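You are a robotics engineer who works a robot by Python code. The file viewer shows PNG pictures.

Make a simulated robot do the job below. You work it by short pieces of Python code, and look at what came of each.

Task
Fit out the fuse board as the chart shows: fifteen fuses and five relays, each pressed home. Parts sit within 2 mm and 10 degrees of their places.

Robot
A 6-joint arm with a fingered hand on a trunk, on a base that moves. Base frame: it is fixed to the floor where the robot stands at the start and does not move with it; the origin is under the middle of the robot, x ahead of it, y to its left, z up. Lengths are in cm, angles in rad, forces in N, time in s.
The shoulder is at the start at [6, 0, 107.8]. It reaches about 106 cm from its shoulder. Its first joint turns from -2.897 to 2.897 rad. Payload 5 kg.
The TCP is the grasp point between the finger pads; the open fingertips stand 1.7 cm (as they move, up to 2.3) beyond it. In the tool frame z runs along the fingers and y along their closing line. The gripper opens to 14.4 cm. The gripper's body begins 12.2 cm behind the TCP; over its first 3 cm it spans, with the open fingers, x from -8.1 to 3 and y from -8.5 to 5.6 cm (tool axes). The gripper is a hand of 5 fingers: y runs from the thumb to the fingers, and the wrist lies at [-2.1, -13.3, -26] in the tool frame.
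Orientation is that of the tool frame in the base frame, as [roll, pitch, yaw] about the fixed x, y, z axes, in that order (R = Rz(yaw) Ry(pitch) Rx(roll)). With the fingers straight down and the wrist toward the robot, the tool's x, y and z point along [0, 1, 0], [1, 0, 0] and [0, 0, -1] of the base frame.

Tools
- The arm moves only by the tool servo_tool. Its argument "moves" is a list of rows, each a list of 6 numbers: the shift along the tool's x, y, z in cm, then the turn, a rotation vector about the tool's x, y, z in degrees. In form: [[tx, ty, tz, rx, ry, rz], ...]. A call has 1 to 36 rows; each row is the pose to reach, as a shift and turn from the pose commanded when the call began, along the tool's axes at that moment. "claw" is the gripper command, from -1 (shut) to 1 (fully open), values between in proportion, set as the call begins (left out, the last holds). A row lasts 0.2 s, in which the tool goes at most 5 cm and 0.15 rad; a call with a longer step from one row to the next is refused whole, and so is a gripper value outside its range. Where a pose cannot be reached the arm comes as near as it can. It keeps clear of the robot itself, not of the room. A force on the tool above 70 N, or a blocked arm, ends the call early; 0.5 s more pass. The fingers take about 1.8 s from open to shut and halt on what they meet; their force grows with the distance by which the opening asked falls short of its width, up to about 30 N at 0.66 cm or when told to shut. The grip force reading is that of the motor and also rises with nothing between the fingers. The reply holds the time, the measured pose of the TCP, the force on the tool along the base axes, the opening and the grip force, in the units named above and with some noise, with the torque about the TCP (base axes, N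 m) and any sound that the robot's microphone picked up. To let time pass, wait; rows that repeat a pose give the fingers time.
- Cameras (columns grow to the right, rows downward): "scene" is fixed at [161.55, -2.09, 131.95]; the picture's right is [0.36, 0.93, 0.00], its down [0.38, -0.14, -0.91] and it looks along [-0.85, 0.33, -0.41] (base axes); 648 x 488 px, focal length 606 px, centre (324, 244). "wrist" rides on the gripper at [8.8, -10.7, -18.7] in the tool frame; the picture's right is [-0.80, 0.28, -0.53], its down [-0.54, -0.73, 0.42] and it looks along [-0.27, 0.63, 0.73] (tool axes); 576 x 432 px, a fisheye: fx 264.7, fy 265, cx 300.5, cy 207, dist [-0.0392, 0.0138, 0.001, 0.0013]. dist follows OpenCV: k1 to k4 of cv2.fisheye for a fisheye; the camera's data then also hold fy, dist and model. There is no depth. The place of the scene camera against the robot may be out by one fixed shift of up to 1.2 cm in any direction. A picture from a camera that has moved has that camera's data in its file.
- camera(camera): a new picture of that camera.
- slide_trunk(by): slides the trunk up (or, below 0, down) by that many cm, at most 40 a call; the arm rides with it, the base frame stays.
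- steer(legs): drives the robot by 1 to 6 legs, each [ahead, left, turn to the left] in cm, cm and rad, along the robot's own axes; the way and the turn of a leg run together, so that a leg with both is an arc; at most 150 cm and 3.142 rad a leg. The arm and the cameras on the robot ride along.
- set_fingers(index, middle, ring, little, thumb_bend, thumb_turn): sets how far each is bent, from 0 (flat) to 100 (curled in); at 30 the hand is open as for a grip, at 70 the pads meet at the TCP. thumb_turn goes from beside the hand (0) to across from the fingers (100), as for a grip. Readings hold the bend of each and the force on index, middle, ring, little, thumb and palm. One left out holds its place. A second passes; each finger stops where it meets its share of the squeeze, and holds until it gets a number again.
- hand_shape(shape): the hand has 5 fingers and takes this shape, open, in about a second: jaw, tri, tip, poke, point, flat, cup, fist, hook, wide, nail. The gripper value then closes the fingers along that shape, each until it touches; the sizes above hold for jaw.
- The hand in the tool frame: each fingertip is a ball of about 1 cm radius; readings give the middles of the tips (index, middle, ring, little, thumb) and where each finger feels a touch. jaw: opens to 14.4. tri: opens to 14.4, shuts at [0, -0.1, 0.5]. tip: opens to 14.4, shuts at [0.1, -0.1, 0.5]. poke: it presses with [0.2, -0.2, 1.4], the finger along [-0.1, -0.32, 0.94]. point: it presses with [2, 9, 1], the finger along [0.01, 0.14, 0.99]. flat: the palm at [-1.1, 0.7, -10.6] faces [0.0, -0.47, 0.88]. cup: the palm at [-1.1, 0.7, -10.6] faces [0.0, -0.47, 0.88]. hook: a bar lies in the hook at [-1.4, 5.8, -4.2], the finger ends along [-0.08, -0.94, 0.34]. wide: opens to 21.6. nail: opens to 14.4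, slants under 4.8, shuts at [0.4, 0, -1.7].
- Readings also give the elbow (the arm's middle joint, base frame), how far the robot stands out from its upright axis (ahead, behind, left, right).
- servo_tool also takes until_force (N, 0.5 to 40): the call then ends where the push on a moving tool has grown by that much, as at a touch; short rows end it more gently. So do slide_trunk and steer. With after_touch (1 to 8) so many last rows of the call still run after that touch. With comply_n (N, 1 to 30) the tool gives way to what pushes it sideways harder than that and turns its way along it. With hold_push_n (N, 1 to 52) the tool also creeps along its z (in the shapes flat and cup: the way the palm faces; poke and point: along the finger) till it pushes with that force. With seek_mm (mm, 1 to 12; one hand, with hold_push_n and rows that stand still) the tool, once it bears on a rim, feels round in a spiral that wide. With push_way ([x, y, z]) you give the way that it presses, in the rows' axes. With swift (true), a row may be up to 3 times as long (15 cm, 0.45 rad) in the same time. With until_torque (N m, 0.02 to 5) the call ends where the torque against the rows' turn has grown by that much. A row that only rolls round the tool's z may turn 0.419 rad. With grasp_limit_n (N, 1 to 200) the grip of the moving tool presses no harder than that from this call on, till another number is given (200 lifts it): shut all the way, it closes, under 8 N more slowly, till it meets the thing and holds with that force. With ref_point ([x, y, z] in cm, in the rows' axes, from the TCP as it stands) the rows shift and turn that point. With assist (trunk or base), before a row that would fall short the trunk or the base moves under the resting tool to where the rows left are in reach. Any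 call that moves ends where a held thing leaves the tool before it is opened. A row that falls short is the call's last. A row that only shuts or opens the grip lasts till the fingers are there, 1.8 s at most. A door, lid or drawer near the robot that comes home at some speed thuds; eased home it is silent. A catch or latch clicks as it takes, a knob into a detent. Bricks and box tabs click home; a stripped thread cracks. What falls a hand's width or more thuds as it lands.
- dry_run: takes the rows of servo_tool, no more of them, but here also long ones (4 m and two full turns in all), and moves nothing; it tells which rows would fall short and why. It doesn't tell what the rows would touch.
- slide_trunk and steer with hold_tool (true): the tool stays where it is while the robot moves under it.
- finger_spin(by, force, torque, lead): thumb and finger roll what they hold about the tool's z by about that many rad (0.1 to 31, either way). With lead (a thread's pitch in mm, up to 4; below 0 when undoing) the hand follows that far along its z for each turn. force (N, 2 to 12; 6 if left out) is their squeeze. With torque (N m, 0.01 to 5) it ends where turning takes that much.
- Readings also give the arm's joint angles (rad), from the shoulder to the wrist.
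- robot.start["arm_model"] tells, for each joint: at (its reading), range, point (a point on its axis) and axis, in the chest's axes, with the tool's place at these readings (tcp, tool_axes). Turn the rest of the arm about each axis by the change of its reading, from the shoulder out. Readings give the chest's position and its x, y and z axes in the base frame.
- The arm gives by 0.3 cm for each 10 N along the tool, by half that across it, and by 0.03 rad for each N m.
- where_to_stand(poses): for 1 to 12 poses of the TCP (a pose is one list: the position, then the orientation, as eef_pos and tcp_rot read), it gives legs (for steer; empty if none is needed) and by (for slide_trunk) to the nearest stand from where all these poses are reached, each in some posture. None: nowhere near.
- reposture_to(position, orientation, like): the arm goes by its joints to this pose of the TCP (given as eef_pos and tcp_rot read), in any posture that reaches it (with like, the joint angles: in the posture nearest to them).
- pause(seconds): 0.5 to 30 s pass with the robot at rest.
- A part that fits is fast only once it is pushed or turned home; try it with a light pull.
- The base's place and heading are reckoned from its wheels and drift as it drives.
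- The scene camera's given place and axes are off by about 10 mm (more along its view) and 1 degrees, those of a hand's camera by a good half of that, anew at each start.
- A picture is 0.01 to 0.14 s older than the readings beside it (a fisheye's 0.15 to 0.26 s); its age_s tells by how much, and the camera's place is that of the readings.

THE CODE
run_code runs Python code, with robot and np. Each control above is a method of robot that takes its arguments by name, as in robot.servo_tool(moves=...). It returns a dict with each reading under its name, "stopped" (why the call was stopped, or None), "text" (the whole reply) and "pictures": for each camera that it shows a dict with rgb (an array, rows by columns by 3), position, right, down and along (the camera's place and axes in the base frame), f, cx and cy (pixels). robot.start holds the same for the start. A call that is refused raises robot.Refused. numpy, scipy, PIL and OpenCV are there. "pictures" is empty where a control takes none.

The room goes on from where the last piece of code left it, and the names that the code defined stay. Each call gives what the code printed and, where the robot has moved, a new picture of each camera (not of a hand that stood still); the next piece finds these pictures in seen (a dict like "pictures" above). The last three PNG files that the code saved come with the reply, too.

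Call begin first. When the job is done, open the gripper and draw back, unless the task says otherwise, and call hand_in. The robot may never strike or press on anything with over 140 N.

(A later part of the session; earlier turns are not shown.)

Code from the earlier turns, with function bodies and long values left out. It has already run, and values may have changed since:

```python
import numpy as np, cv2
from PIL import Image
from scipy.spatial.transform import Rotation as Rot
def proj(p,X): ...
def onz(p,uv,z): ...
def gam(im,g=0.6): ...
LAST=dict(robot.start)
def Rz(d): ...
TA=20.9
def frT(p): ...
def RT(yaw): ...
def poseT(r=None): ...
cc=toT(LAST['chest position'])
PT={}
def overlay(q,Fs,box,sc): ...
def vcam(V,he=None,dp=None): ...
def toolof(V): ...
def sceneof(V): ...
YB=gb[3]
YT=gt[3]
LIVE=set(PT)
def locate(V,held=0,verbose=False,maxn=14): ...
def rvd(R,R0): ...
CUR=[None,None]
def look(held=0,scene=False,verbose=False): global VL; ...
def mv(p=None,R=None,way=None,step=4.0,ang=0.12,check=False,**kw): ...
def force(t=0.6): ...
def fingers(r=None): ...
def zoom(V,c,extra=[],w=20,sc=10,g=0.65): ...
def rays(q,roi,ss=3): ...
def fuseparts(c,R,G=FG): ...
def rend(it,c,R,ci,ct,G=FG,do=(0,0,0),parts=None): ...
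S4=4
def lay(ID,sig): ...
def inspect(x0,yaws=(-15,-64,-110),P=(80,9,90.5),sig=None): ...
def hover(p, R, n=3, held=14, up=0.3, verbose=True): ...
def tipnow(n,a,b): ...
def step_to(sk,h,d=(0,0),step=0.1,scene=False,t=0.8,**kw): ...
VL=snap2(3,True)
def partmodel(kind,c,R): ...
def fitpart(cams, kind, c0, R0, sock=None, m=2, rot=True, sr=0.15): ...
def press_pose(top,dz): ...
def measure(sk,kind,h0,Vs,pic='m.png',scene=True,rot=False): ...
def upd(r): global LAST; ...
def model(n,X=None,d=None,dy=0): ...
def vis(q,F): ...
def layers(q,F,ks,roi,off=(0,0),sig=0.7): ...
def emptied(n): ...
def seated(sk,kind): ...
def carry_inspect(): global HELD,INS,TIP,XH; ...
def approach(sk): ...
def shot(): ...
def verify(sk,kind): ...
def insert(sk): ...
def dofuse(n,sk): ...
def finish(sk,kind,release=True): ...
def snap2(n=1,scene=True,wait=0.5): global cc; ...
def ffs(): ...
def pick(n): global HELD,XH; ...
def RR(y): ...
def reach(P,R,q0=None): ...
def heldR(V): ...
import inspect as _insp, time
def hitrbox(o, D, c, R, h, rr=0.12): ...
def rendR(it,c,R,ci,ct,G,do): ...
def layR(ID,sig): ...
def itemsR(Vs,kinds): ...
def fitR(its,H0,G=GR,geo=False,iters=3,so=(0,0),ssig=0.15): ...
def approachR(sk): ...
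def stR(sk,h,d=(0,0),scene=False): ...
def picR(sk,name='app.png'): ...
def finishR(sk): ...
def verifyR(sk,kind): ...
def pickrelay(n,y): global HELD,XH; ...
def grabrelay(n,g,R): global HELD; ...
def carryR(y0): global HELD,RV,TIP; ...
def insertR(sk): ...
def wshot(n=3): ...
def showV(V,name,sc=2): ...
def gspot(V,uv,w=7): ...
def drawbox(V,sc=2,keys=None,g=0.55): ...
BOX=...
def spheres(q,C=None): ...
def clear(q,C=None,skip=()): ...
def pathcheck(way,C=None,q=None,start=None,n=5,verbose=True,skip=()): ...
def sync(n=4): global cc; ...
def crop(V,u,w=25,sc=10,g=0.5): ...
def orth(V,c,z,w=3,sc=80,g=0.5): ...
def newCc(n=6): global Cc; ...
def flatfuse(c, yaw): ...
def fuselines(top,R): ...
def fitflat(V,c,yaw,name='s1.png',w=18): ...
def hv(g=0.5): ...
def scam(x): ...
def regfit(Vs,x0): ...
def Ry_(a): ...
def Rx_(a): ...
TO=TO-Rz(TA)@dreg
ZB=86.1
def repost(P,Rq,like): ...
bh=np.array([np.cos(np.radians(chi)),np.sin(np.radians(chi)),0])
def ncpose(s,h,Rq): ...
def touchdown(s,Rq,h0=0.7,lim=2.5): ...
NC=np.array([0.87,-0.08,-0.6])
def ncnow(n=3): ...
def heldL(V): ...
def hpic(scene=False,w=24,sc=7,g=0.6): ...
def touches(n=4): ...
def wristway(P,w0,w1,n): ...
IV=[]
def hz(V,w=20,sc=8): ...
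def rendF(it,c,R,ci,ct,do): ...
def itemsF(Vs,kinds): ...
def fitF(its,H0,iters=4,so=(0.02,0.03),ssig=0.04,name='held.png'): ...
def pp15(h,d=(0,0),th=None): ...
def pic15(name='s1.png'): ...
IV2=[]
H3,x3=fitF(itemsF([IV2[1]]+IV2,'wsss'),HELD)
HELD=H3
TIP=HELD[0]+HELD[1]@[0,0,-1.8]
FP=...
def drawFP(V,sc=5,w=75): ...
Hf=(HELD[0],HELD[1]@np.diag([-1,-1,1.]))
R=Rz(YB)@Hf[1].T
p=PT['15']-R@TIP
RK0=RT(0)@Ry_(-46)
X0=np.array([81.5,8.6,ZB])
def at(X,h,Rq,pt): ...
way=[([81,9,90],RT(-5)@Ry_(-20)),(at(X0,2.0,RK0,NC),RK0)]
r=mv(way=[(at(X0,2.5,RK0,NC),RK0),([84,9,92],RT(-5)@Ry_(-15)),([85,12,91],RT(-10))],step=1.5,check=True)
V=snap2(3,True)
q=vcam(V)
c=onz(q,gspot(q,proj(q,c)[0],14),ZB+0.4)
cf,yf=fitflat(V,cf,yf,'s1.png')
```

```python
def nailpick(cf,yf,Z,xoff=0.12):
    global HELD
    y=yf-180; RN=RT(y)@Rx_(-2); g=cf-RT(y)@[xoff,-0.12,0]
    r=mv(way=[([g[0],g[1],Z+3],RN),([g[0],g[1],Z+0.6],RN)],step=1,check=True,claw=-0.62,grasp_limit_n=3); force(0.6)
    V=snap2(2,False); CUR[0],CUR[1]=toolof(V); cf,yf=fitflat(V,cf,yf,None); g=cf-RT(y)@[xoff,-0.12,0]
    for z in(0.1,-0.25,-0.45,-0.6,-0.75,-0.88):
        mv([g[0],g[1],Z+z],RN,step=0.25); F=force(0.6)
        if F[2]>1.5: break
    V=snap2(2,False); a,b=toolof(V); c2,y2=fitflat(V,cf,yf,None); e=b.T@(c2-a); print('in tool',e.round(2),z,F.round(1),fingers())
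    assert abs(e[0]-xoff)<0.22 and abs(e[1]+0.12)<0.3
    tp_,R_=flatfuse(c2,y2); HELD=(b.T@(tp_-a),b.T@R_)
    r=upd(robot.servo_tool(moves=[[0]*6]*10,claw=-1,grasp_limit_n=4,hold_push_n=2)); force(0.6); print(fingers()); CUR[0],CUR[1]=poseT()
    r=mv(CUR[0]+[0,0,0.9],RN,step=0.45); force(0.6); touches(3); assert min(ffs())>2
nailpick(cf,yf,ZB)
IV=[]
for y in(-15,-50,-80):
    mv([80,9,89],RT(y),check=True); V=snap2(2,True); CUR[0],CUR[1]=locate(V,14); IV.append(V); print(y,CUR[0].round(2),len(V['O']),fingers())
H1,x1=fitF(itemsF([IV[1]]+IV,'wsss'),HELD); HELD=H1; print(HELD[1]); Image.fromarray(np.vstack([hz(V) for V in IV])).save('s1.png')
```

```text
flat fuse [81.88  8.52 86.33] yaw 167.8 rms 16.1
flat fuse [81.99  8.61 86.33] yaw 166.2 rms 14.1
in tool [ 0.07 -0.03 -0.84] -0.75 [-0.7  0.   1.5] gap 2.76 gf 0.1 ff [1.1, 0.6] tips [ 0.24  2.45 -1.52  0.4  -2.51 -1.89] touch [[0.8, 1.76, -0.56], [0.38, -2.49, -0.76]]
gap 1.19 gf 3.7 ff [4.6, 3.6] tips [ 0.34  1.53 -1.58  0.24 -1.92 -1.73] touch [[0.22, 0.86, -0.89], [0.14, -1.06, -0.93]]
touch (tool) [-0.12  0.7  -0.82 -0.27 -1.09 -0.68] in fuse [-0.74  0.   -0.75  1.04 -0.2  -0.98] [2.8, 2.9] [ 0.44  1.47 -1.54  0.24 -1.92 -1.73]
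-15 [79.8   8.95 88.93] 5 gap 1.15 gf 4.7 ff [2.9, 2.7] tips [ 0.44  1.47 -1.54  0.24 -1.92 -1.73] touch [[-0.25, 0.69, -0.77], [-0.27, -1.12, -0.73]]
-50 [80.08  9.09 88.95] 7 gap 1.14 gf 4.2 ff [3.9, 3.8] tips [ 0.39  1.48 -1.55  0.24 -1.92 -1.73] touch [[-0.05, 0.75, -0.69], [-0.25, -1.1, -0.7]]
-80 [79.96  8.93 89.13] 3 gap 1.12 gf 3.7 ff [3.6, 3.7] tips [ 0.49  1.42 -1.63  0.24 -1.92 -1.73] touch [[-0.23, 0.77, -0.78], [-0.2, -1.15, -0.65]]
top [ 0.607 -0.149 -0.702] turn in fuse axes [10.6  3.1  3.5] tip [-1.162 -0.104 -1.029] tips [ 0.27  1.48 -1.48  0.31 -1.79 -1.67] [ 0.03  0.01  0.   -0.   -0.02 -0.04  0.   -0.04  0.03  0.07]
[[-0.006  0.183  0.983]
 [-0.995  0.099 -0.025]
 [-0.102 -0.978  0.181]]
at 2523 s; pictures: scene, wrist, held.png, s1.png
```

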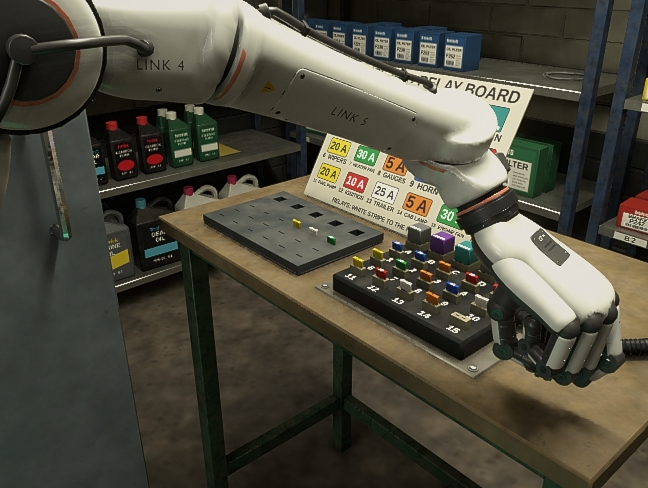

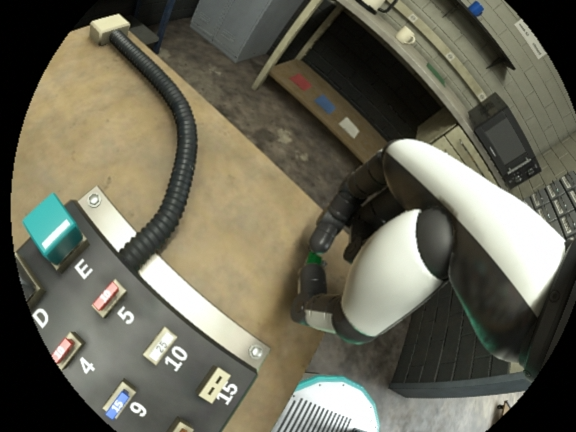

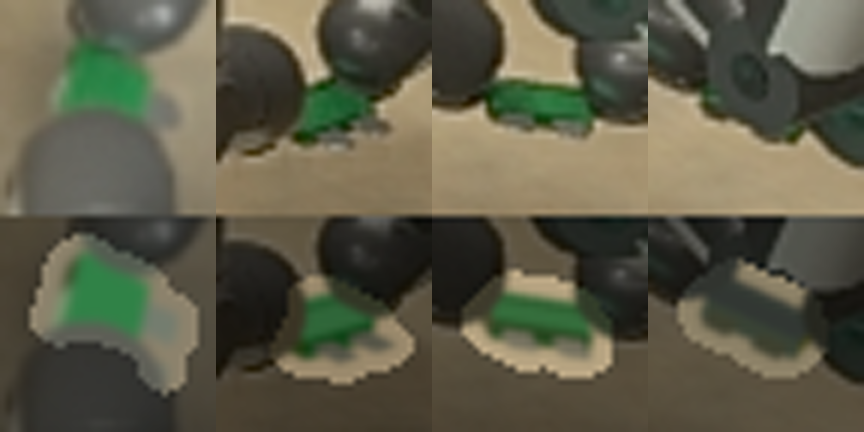

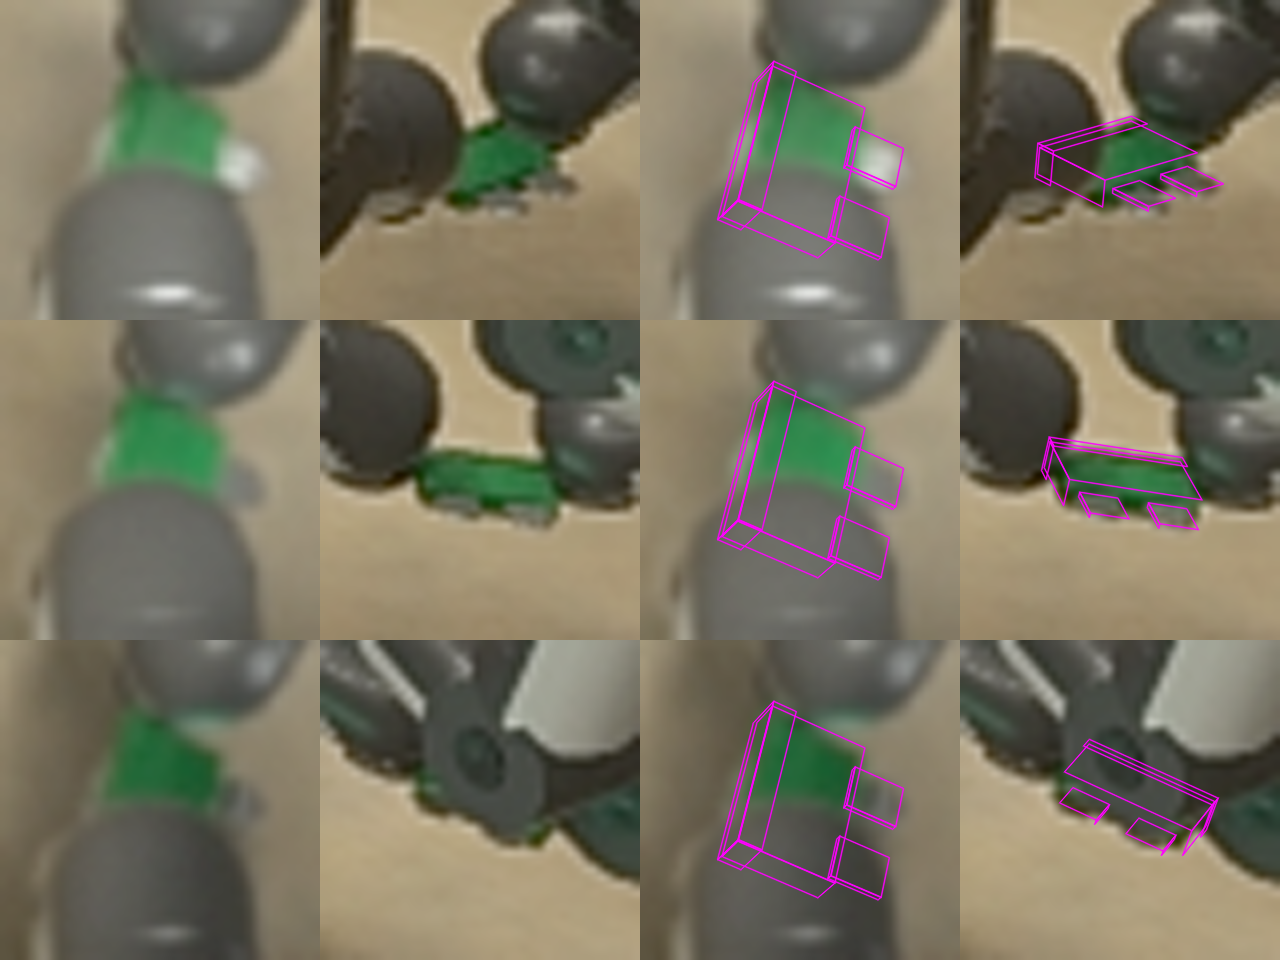

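```python
mv([80,9,91],RT(-20),check=True)
for B in([60,-59.6],[57,-47],[54,-46]):
    C=np.r_[B,cc[2]]; print(B)
    for nm,P,Rq,q0 in(('put',[35.5,17.9,89],RT(0),[-0.3,0.4,0,1.6,-0.6,0.7,0.5]),('pick',[35.3,17.9,90],RR(0)@Ry_(-55),[-0.6,0.6,0,1.3,-1.5,1.3,0.8]),('hov',[35.3,17.9,95],RR(0)@Ry_(-55),[-0.6,0.6,0,1.3,-1.5,1.3,0.8]),('ins',[67,10.5,92.5],RT(-91.5)@Ry_(35),[-0.15,0.2,0,2,-1.5,0.9,2.4])):
        q,e=reach(np.array(P)-(C-cc),Rq,q0); print('  ',nm,q,e,clear(q,C,skip=('top','apF','apR','FR','FL')))
x,y,h=LAST['robot x, y, heading']; d=Rz(-np.degrees(h))@Rz(TA)@np.r_[np.array([57,-47])-cc[:2],0]
r=upd(robot.steer(legs=[[float(d[0]),float(d[1]),0.0]],hold_tool=True)); print(r['stopped'],fingers()); newCc(3); sync(3)
Vs=[]
for P,y in(([76,11,97],-15),([66,14,98],-25),([60,15,98],10)):
    r=mv(way=[(CUR[0]*[1,1,0]+[0,0,97],CUR[1]),(P,RT(y))],check=True,step=2); Vs.append(snap2(2,True)); CUR[0],CUR[1]=toolof(Vs[-1])
print(fingers()); LIVE.add('15'); xr,c0=regfit(Vs,[0,0,0,0])
V=Vs[0]; q=vcam(V); k=proj(q,PT['8'])[0].astype(int); q2=dict(q); q2['rgb']=gam(q['rgb'],0.7)
Image.fromarray(overlay(q2,[model(n) for n in LIVE if n[:2]=='f_' or n=='15'],(k[0]-100,k[1]-100,k[0]+100,k[1]+100),4)).save('s1.png')
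```

```text
[60, -59.6]
   put [-0.36  0.57  0.    1.35 -0.56  0.75  0.4 ] 0.0 (3.8, 'hand6', 'rel')
   pick [-0.65  1.08  0.    0.69 -1.66  1.72  0.06] 0.0 (2.2, 'fore', 'door')
   hov [-0.65  1.06  0.    0.6  -1.68  1.79 -0.07] 0.0 (2.1, 'fore', 'door')
   ins [-0.14  0.22  0.    1.92 -1.34  1.01  2.36] 0.0 (2.7, 'hand0', 'board')
[57, -47]
   put [-0.4   0.22  0.    1.85 -0.65  0.6   0.61] 0.0 (4.2, 'hand6', 'rel')
   pick [-0.74  0.66  0.    1.42 -1.65  1.65  0.41] 0.0 (2.6, 'fore', 'door')
   hov [-0.74  0.61  0.    1.38 -1.66  1.7   0.3 ] 0.0 (2.6, 'fore', 'door')
   ins [-0.1  -0.12  0.    2.31 -1.38  0.95  2.42] 0.0 (3.0, 'hand1', 'board')
[54, -46]
   put [-0.35  0.17  0.    1.92 -0.61  0.56  0.56] 0.0 (4.1, 'hand6', 'rel')
   pick [-0.71  0.59  0.    1.54 -1.65  1.6   0.46] 0.0 (2.6, 'fore', 'door')
   hov [-0.72  0.53  0.    1.5  -1.65  1.65  0.35] 0.0 (2.1, 'fore', 'door')
   ins [-0.02 -0.15  0.    2.34 -1.37  0.88  2.4 ] 0.0 (2.9, 'hand1', 'board')
None gap 1.12 gf 3.8 ff [3.7, 3.7] tips [ 0.49  1.42 -1.63  0.24 -1.92 -1.73] touch [[-0.24, 0.69, -0.85], [-0.12, -1.06, -0.81]]
Cc [-0.    0.01  0.16]
chest [ 57.11 -47.04  97.45] tool [80.02  9.19 90.89] [0.517, 0.007, 0.0, 2.056, 0.112, 0.518, -0.48]
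gap 1.03 gf 3.7 ff [3.6, 3.5] tips [ 0.51  1.35 -1.55  0.32 -1.93 -1.85] touch [[-0.24, 0.77, -0.72], [-0.17, -1.22, -0.71]]
[8, 10, 5] [-0.103 -0.136  0.143 -0.003] 0.3
[9, 16, 8] [-0.11  -0.146  0.082  0.024] 0.29
at 2541 s; pictures: scene, wrist, s1.png
```

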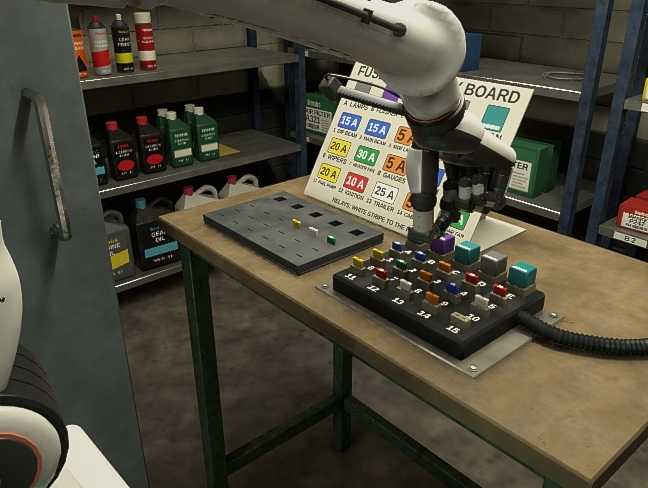

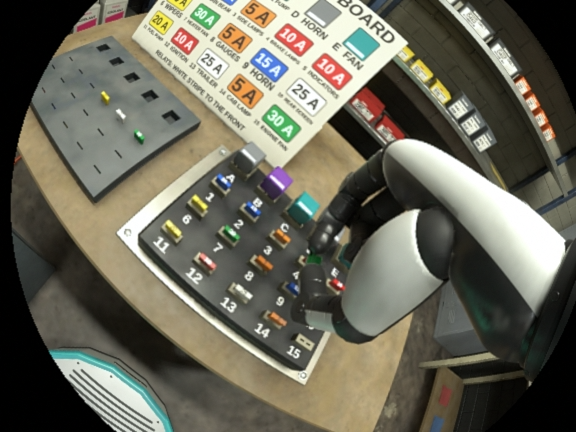

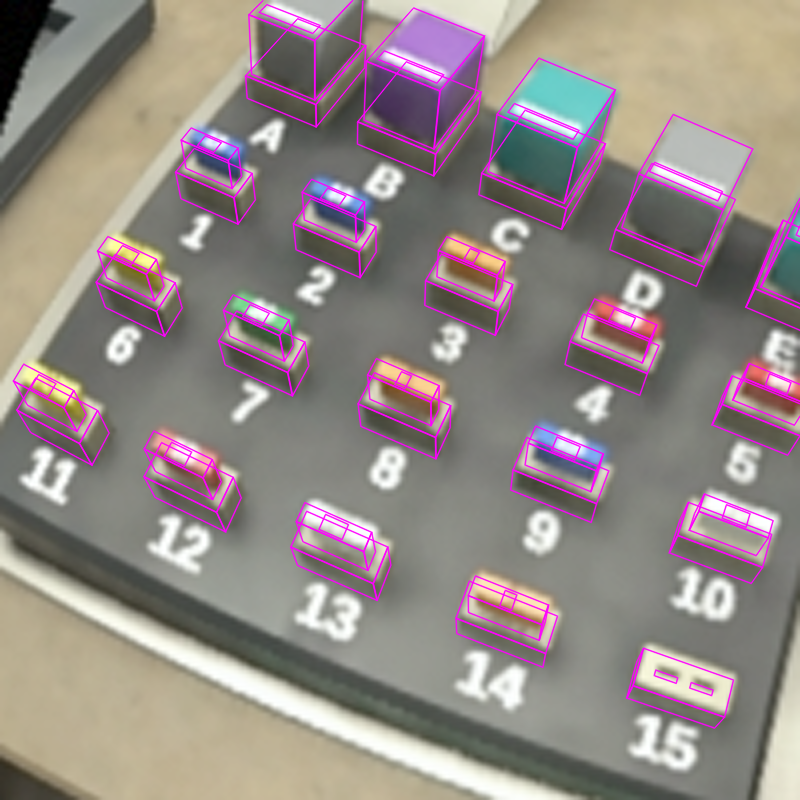

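```python
def applyreg(xr,c0):
    global TA,TO
    w=frT(c0); TA=TA-xr[2]; TO=w-Rz(TA)@(c0+[xr[0],xr[1],0]); newCc(3); sync(3)
applyreg(xr,c0); BOX['door']=[0,7,-112,-8,0,200]; BOX['handle']=[5,13.5,-18,-14,84,113]
IV=[]
mv(way=[([74,11,97.5],RT(-10)),([80,9,93],RT(-15))],check=True,step=2)
for y in(-15,-45):
    mv([80,9,89],RT(y),check=True); V=snap2(2,True); CUR[0],CUR[1]=locate(V,14); IV.append(V)
H1,x1=fitF(itemsF([IV[1]]+IV,'wss'),HELD); HELD=H1; print(HELD[1]); T=touches(5); print('mid y',T[:,1].mean())
RG2=PT['gr2']; Rfl=flatfuse([0,0,0],180+YT)[1]; BC=HELD[0]+HELD[1]@[0,0,-0.59]; print(BC)
Rp=Rfl@HELD[1].T; print(rvd(Rp,RT(YT)))
def putpose(h): return RG2+[0,0,0.24+h]-Rp@BC,Rp
way=[([80,9,96.5],RT(-15)),([60,12,97.5],RT(0)),([36,17,97],Rp),putpose(2.5)]; pathcheck(way,skip=('top','apF','apR','FR','FL'))
r=mv(way=way,check=True,step=2); print(fingers()); LIVE.discard('gr2'); look(14,False,True); hover(*putpose(0.7),3); keep=list(CUR); look(14,True); CUR[0],CUR[1]=keep
def picG(name='s1.png',ex=None): Image.fromarray(np.vstack([zoom(VL,RG2,e,w=28,sc=9,g=0.55) for e in([],ex or [heldL(VL),model('gr2')])])).save(name)
picG()
```

```text
Cc [-0.01 -0.01  0.24]
chest [ 57.05 -47.18  97.45] tool [59.74 14.77 97.94] [0.176, -0.01, 0.0, 1.895, 0.138, 0.777, -0.752]
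top [ 0.543 -0.163 -0.598] turn in fuse axes [ 3.9 -0.8 -3.3] tip [-1.2   -0.133 -1.047] tips [ 0.32  1.52 -1.4   0.24 -1.86 -1.72] [ 0.01 -0.02  0.    0.01  0.   -0.01 -0.01 -0.03]
[[-0.006  0.25   0.968]
 [-0.999  0.041 -0.016]
 [-0.044 -0.967  0.249]]
touch (tool) [-0.21  0.72 -0.67 -0.28 -1.1  -0.71] in fuse [-0.87 -0.08 -0.76  0.94 -0.14 -0.81] [3.1, 3.0] [ 0.37  1.46 -1.6   0.33 -1.89 -1.79]
mid y -0.19000000000000006
[-0.028 -0.153 -0.745]
[ 2.816 14.379 -0.641]
[80.   9.  96.5] [ 0.54 -0.03  0.    1.96  0.1   0.71 -0.63] ((4.7, 'hand2', 'cond'), np.float64(0.0))
[60.  12.  97.5] [ 0.13 -0.11  0.    2.01 -0.05  0.7  -0.39] ((7.7, 'hand0', 'board'), np.float64(0.0))
[36. 17. 97.] [-0.29  0.05  0.    1.89 -0.18  0.54  0.31] ((7.0, 'hand0', 'rel'), np.float64(0.0))
[35.3 18.  91.4] [-0.29  0.14  0.    1.94 -0.18  0.39  0.39] ((3.1, 'hand6', 'rel'), np.float64(0.0))
gap 1.06 gf 4.3 ff [2.9, 2.9] tips [ 0.37  1.46 -1.6   0.33 -1.89 -1.79] touch [[-0.22, 0.8, -0.7], [-0.16, -1.1, -0.69]]
n 14 rms 0.08 dp [ 0.056  0.124 -0.022] [ 0.02   0.049 -0.053]
hover bias [0.03  0.073 0.034] [0.042 0.023 0.026] [-0.07  0.19 -0.14] 14 0.08
at 2568 s; pictures: scene, wrist, held.png, s1.png
```

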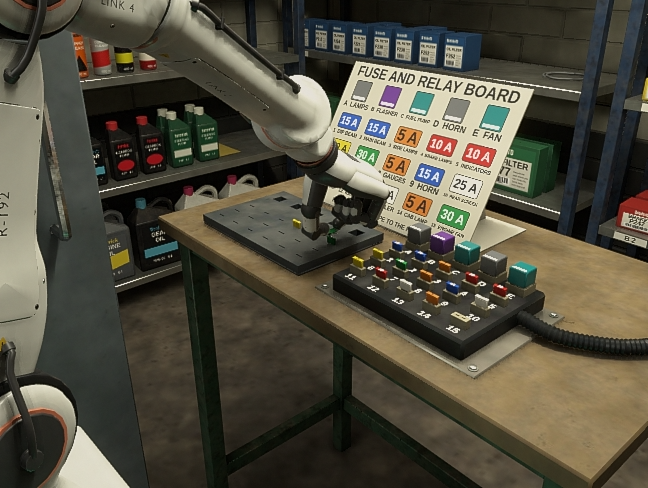

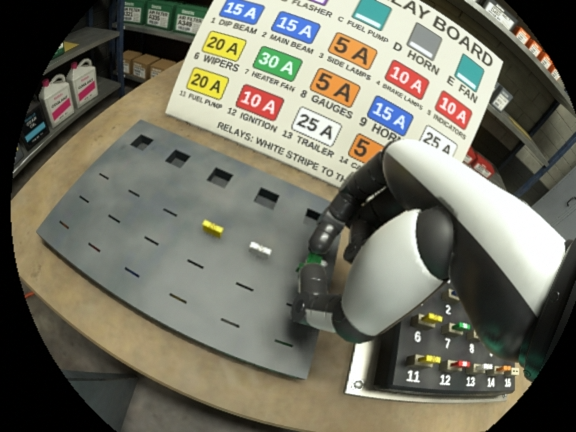

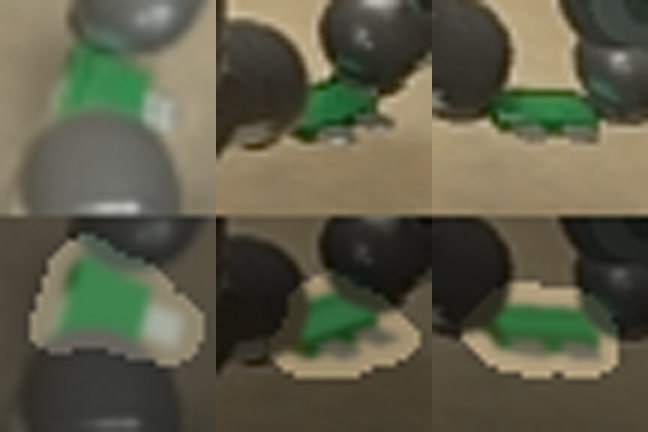

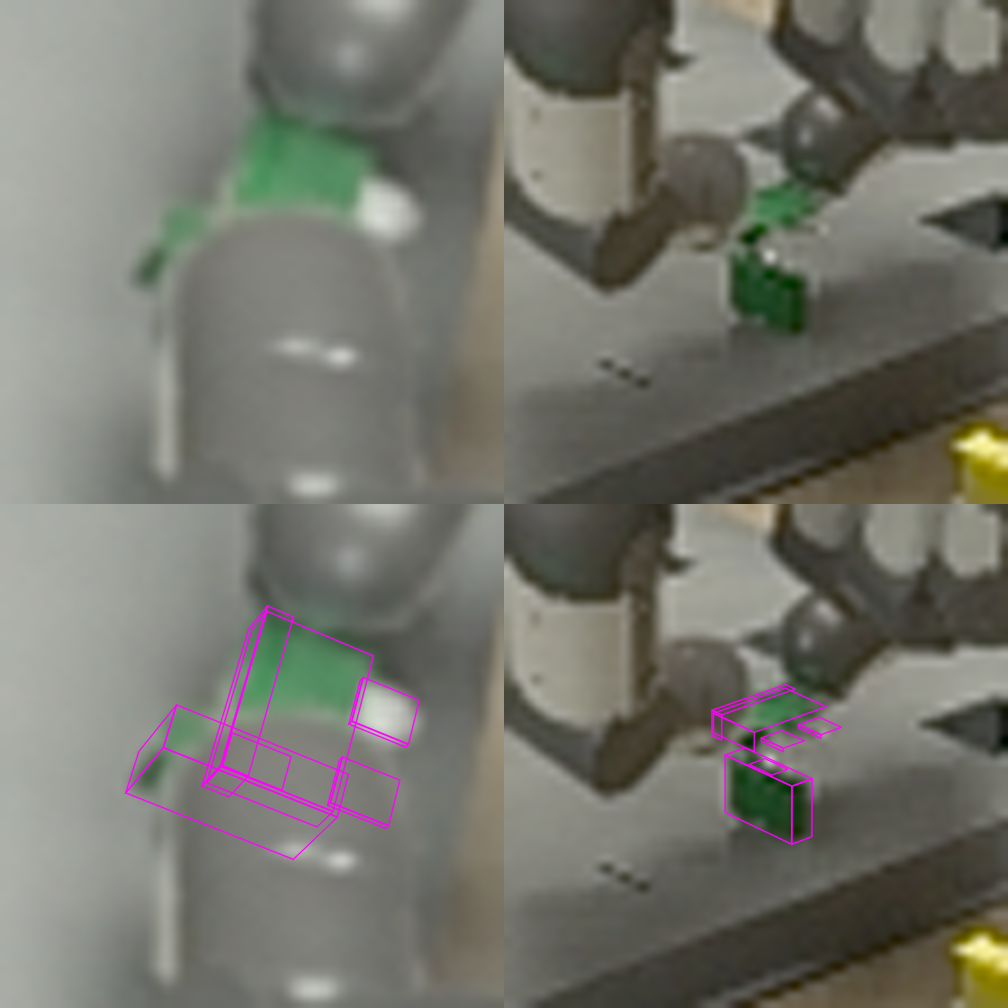

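```python
def err(h):
    keep=list(CUR); a,b=look(14); CUR[0],CUR[1]=keep; return Rz(-YT)@(a+b@BC-RG2-[0,0,0.24])
for i in range(6):
    mv(way=[putpose(0.4),putpose(0.1)],step=0.2); F=force(0.6); e=err(0.1); print(i,e.round(2),F.round(1),ffs())
    if abs(e[1])<0.05 and abs(e[0])<0.15: break
    CUR[0]=CUR[0]+0.6*(Rz(YT)@e)*[1,1,0]
for h in(-0.02,-0.14,-0.26):
    if F[2]>0.5 or e[2]<0.0: break
    mv(*putpose(h),step=0.2); F=force(0.8); e=err(h); print(h,e.round(2),F.round(1),ffs())
assert abs(e[1])<0.1
p0=CUR[0].copy(); mv(claw=-0.7,grasp_limit_n=3); force(0.6); print(fingers()); keep=list(CUR); look(14,True); CUR[0],CUR[1]=keep
cf=RG2+[0,0,0.24]; yf=180+YT; picG('s1.png',[fuselines(*flatfuse(cf,yf)),model('gr2')])
r=mv(p0+[0,0,3],step=0.5); mv([39,19,94],RT(0),step=1.5,check=True); V=snap2(3,True); CUR[0],CUR[1]=locate(V,0,True); VL=V; picG('s2.png',[fuselines(*flatfuse(cf,yf)),model('gr2')])
```

```text
0 [0.02 0.03 0.1 ] [-0.2  0.1  0.1] [2.8, 2.9]
-0.02 [-0.04 -0.03  0.  ] [-0.   0.   0.6] [3.8, 3.8]
gap 2.15 gf 0.0 ff [0.0, 0.0] tips [ 0.47  2.22 -1.65  0.28 -2.26 -1.84] touch None
n 14 rms 0.08 dp [0.035 0.021 0.016] [ 0.007  0.057 -0.094]
at 2579 s; pictures: scene, wrist, s1.png, s2.png
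```

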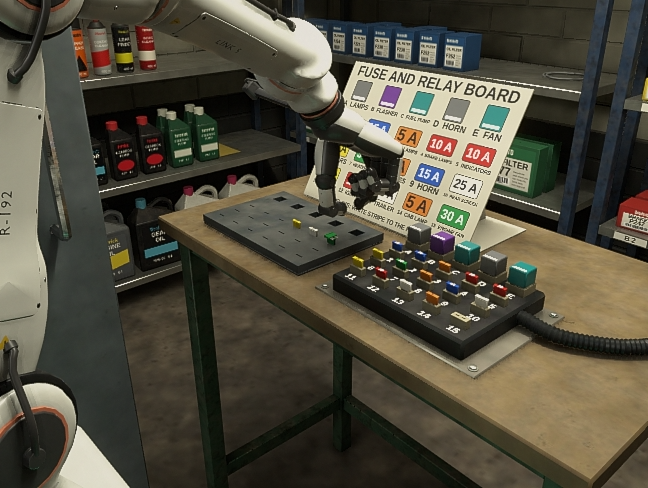

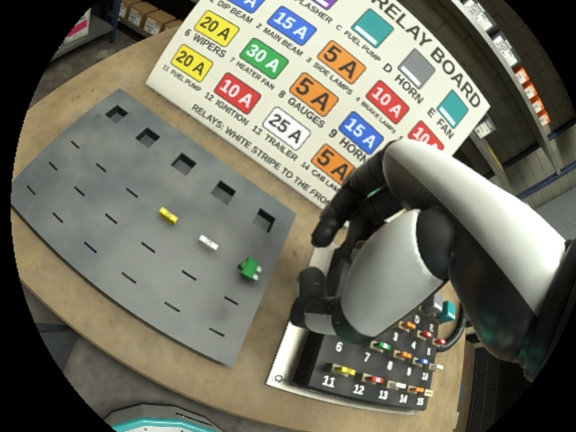

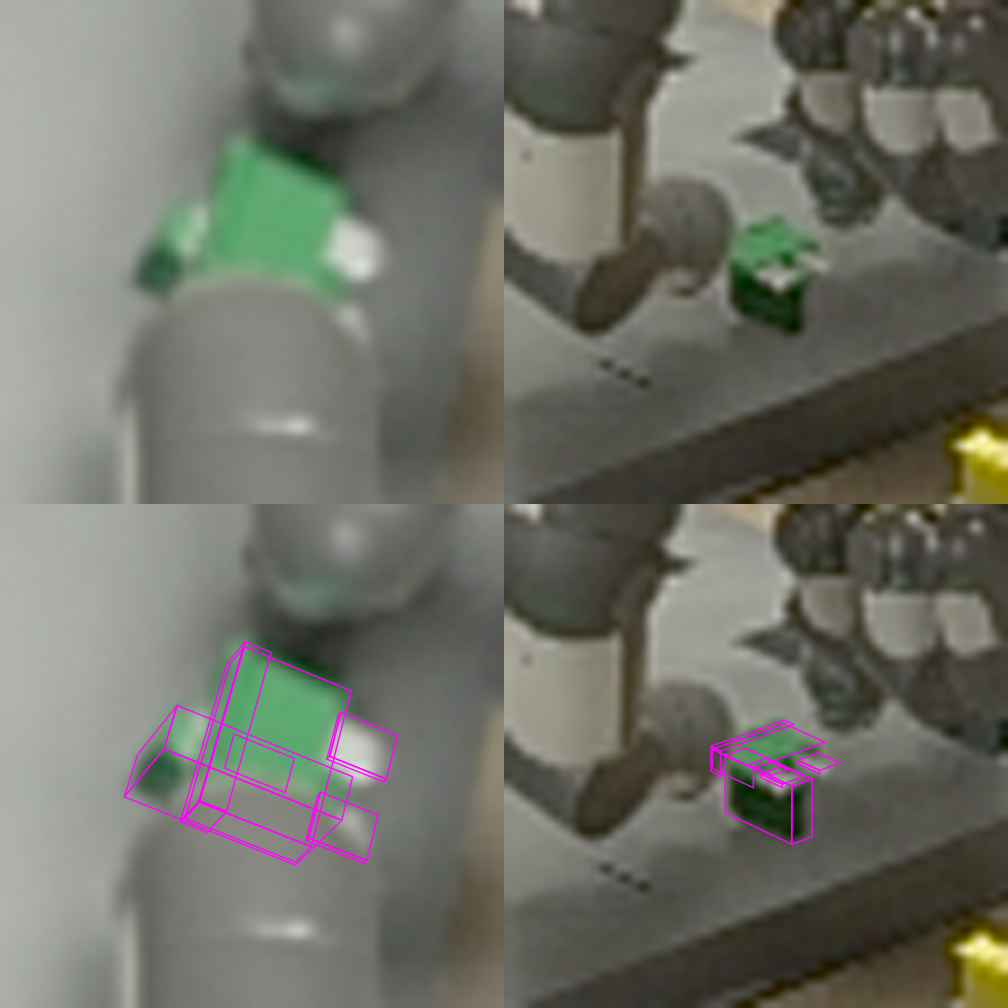

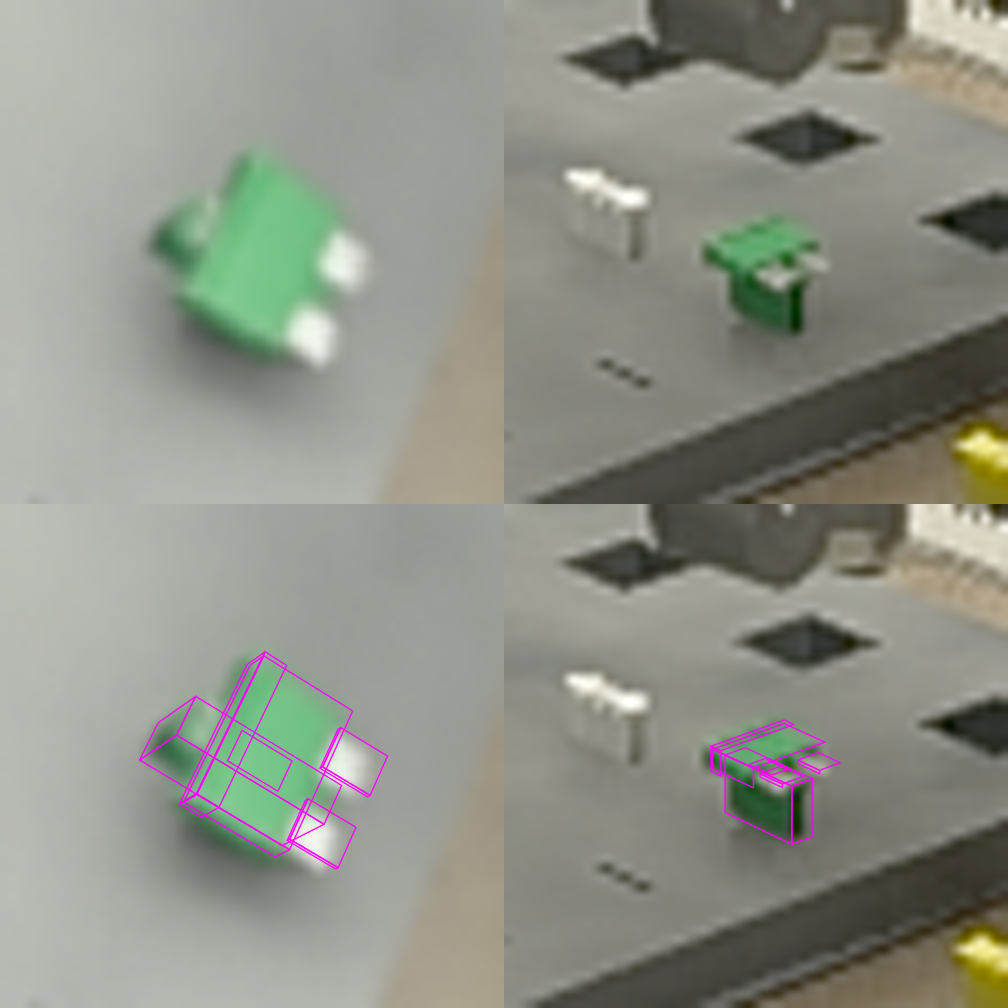

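```python
def fitridge(Vs,c,yaw):
    its=[]; far=np.array([0,0,999.]); under=[(a,h,3) for a,h,b in fuseparts(RG2,Rz(YT))[:2]]
    for V in Vs:
        q=vcam(V); k=proj(q,c)[0].astype(int); w=20; roi=(k[0]-w,k[1]-w,k[0]+w,k[1]+w); its.append(dict(o=q['position'],D=rays(q,roi,S4),I=q['rgb'][roi[1]:roi[3],roi[0]:roi[2]].astype(float)))
    for it in its: it['B']=rend(it,None,None,far,far,parts=under)
    def LL(it,x):
        ID=rend(it,*flatfuse(x[:3],x[3]*30),far,far); ID=np.where(ID>0,ID,np.where(it['B']==5,1,np.where(it['B']>0,2,0))); return lay(ID,0.85)
    x=np.r_[c,yaw/30]
    for rep in range(2):
        for it in its: it['mk']=cv2.dilate((LL(it,x)[...,3:].sum(-1)>0.25).astype(np.uint8),cv2.getStructuringElement(cv2.MORPH_ELLIPSE,(7,7)))>0
        def f(x):
            o=[]
            for it in its: A=LL(it,x)[it['mk']]; I=it['I'][it['mk']]; mu=I.mean(0); o.append((A@np.linalg.solve(A.T@A+0.05*np.eye(7),A.T@(I-mu))+mu-I).ravel())
            return np.concatenate(o+[[(x[2]-c[2])/0.03*25]])
        for i in range(5):
            J=np.stack([(f(x+d)-f(x-d))/0.08 for d in np.eye(4)*0.04],1); x=x+np.clip(-np.linalg.lstsq(J,f(x),rcond=None)[0],-0.15,0.15)
    print('on ridge',(Rz(-YT)@(x[:3]-RG2)).round(2),'yaw %.1f'%(x[3]*30-180-YT)); return x[:3],x[3]*30
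Vs=[V]; mv([38,15,94],RT(45),step=1.5,check=True); V=snap2(3,True); CUR[0],CUR[1]=locate(V,0,True); Vs.append(V)
cf,yf=fitridge(Vs,cf,yf); VL=V; picG('s1.png',[fuselines(*flatfuse(cf,yf)),model('gr2')])
mv([35,14,101],RT(0),check=True); r=upd(robot.hand_shape(shape='tip')); mv(claw=-0.63,grasp_limit_n=3); force(0.5); print(fingers()); CUR[0],CUR[1]=poseT()
dd=np.array([0.05,3.8,0.2]); RCE=Rot.align_vectors([[0,1,0]],[dd/np.linalg.norm(dd)])[0].as_matrix(); PB=np.array([0.05,-0.08,0.51])
RE=RT(yf-180)@Ry_(-52)@RCE; bh=RT(yf)[:,0]; lh=np.array([-bh[1],bh[0],0]); GP=cf-0.1*bh
def epose(h): return GP+[0,0,h]-RE@PB,RE
way=[([35,16,99],RE),epose(4),epose(0)]; pathcheck(way,skip=('top','apF','apR','FR','FL'))
r=mv(way=way[:2],check=True,step=2); look(14,True,True); print(CUR[0]-epose(4)[0],r['joint angles'])
```

```text
n 14 rms 0.13 dp [ 0.002  0.083 -0.08 ] [ 0.013  0.002 -0.018]
Traceback (most recent call last):
  File "code147", line 19, in <module>
    cf,yf=fitridge(Vs,cf,yf); VL=V; picG('s1.png',[fuselines(*flatfuse(cf,yf)),model('gr2')])
          ~~~~~~~~^^^^^^^^^^
  File "code147", line 5, in fitridge
    for it in its: it['B']=rend(it,None,None,far,far,parts=under)
                           ~~~~^^^^^^^^^^^^^^^^^^^^^^^^^^^^^^^^^^
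  File "code41", line 22, in rend
    t,ax=hitbox(o,D,cc_,R,h); m=t<T; T[m]=t[m]; ID[m]=base+(ax[m] if base==3 else 0)
         ~~~~~~^^^^^^^^^^^^^
  File "code41", line 4, in hitbox
    ol=R.T@(o-c); Dl=D@R; inv=1/np.where(np.abs(Dl)<1e-9,1e-9,Dl); t1=(-h-ol)*inv; t2=(h-ol)*inv
       ^^^
AttributeError: 'NoneType' object has no attribute 'T'
at 2582 s; pictures: scene, wrist
```

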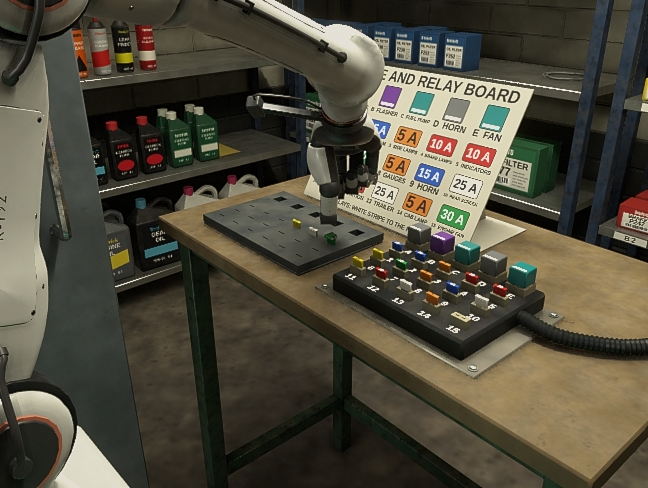

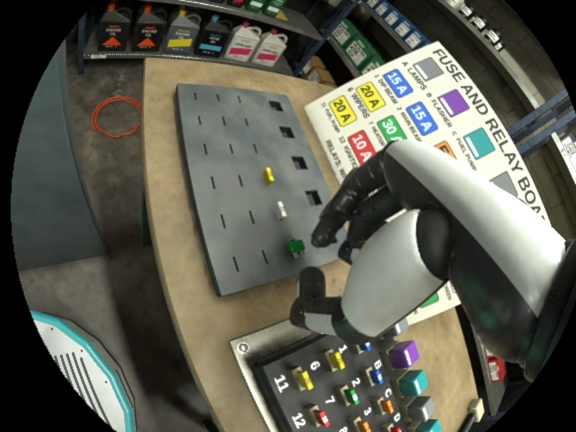

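```python
exec(_insp.getsource(fitridge).replace("rend(it,None,None,","rend(it,None,Rz(YT),"))
cf,yf=fitridge(Vs,cf,yf); VL=V; picG('s1.png',[fuselines(*flatfuse(cf,yf)),model('gr2')])
mv([35,14,101],RT(0),check=True); r=upd(robot.hand_shape(shape='tip')); mv(claw=-0.63,grasp_limit_n=3); force(0.5); print(fingers()); CUR[0],CUR[1]=poseT()
dd=np.array([0.05,3.8,0.2]); RCE=Rot.align_vectors([[0,1,0]],[dd/np.linalg.norm(dd)])[0].as_matrix(); PB=np.array([0.05,-0.08,0.51])
RE=RT(yf-180)@Ry_(-52)@RCE; bh=RT(yf)[:,0]; lh=np.array([-bh[1],bh[0],0]); GP=cf-0.1*bh
def epose(h): return GP+[0,0,h]-RE@PB,RE
way=[([35,16,99],RE),epose(4),epose(0)]; q,o=pathcheck(way,skip=('top','apF','apR','FR','FL')); assert min(a[0][0] for a in o)>2
print([(nm,round(s[2]-r_,1)) for s,r_,nm in spheres(q) if s[2]-r_<90.5])
r=mv(way=way[:2],check=True,step=2); look(14,True,True); print(CUR[0]-epose(4)[0],r['joint angles'])
```

```text
on ridge [-0.05 -0.14  0.11] yaw 4.8
gap 2.75 gf 0.1 ff [0.1, 0.0] tips [ 0.07  2.25  0.63  0.03 -2.5   0.42] touch None
[35. 16. 99.] [-0.76  0.42  0.    1.54 -1.61  1.55  0.33] ((5.5, 'fore', 'door'), np.float64(0.0))
[34.9 17.7 93.8] [-0.74  0.51  0.    1.55 -1.61  1.49  0.43] ((5.5, 'fore', 'door'), np.float64(0.0))
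[34.9 17.7 89.8] [-0.74  0.56  0.    1.58 -1.62  1.45  0.53] ((6.0, 'fore', 'handle'), np.float64(0.0))
[('upper', np.float64(89.1)), ('hand0', np.float64(89.0)), ('hand1', np.float64(88.8)), ('hand2', np.float64(90.0)), ('hand10', np.float64(89.7)), ('hand13', np.float64(90.1))]
n 11 rms 0.17 dp [ 0.082  0.008 -0.008] [-0.023 -0.105 -0.096]
[-0.011 -0.009 -0.162] [-0.738, 0.511, 0.0, 1.543, -1.609, 1.491, 0.428]
at 2591 s; pictures: scene, wrist, s1.png
```

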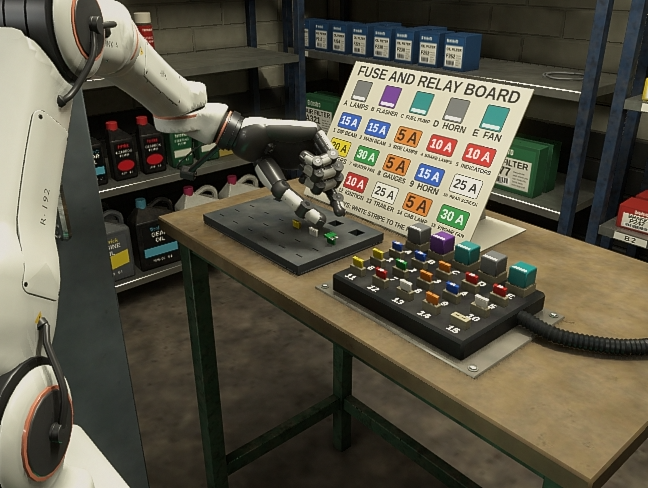

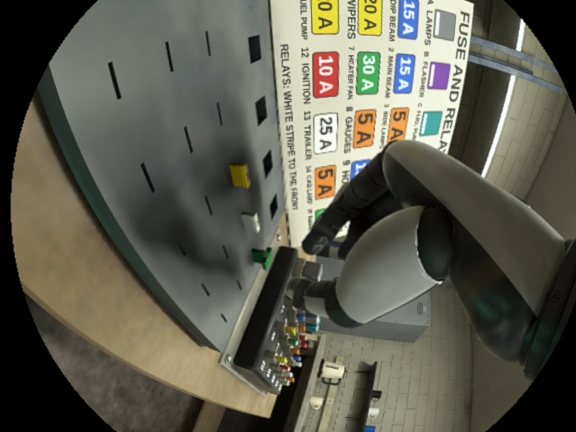

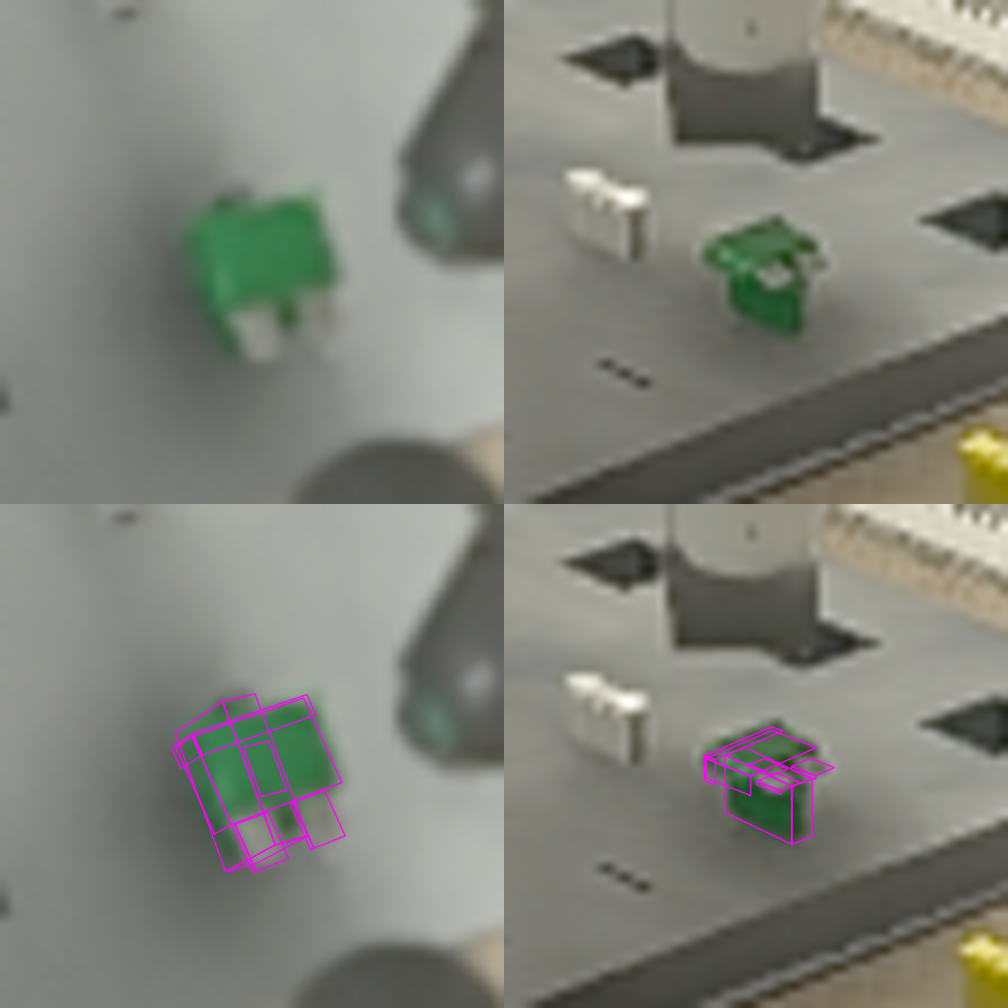

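```python
V3=VL; exec(_insp.getsource(fitridge).replace("rend(it,None,None,","rend(it,None,Rz(YT),").replace("/0.03*25","/0.005*25")) if False else None
def fitridge2(Vs,c,yaw):
    its=[]; far=np.array([0,0,999.]); under=[(a,h,3) for a,h,b in fuseparts(RG2,Rz(YT))[:2]]
    for q,sig,w in [(vcam(V),0.85,20) for V in Vs]+[(sceneof(Vs[0]),0.55,14)]:
        k=proj(q,c)[0].astype(int); roi=(k[0]-w,k[1]-w,k[0]+w,k[1]+w); its.append(dict(o=q['position'],D=rays(q,roi,S4),sig=sig,I=q['rgb'][roi[1]:roi[3],roi[0]:roi[2]].astype(float)))
    for it in its: it['B']=rend(it,None,Rz(YT),far,far,parts=under)
    def LL(it,x):
        ID=rend(it,*flatfuse(x[:3],x[3]*30),far,far); ID=np.where(ID>0,ID,np.where(it['B']==5,1,np.where(it['B']>0,2,0))); return lay(ID,it['sig'])
    x=np.r_[c,yaw/30]
    for rep in range(2):
        for it in its: it['mk']=cv2.dilate((LL(it,x)[...,3:].sum(-1)>0.25).astype(np.uint8),cv2.getStructuringElement(cv2.MORPH_ELLIPSE,(7,7)))>0
        def f(x):
            o=[]
            for it in its: A=LL(it,x)[it['mk']]; I=it['I'][it['mk']]; mu=I.mean(0); o.append((A@np.linalg.solve(A.T@A+0.05*np.eye(7),A.T@(I-mu))+mu-I).ravel())
            return np.concatenate(o+[[(x[2]-c[2])/0.01*25]])
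        for i in range(5):
            J=np.stack([(f(x+d)-f(x-d))/0.08 for d in np.eye(4)*0.04],1); x=x+np.clip(-np.linalg.lstsq(J,f(x),rcond=None)[0],-0.15,0.15)
    print('on ridge',(Rz(-YT)@(x[:3]-RG2)).round(2),'yaw %.1f'%(x[3]*30-180-YT)); return x[:3],x[3]*30
cf,yf=fitridge2([Vs[0],V3],RG2+[-0.08,-0.05,0.23],180+YT+2)
Image.fromarray(np.vstack([np.hstack([zoom(V,RG2,e,w=20,sc=8,g=0.55) for e in([],[fuselines(*flatfuse(cf,yf)),model('gr2')])]) for V in(Vs[0],Vs[1],V3)])).save('s1.png')
```

```text
on ridge [-0.08 -0.15  0.24] yaw 2.4
at 2591 s; pictures: s1.png
```

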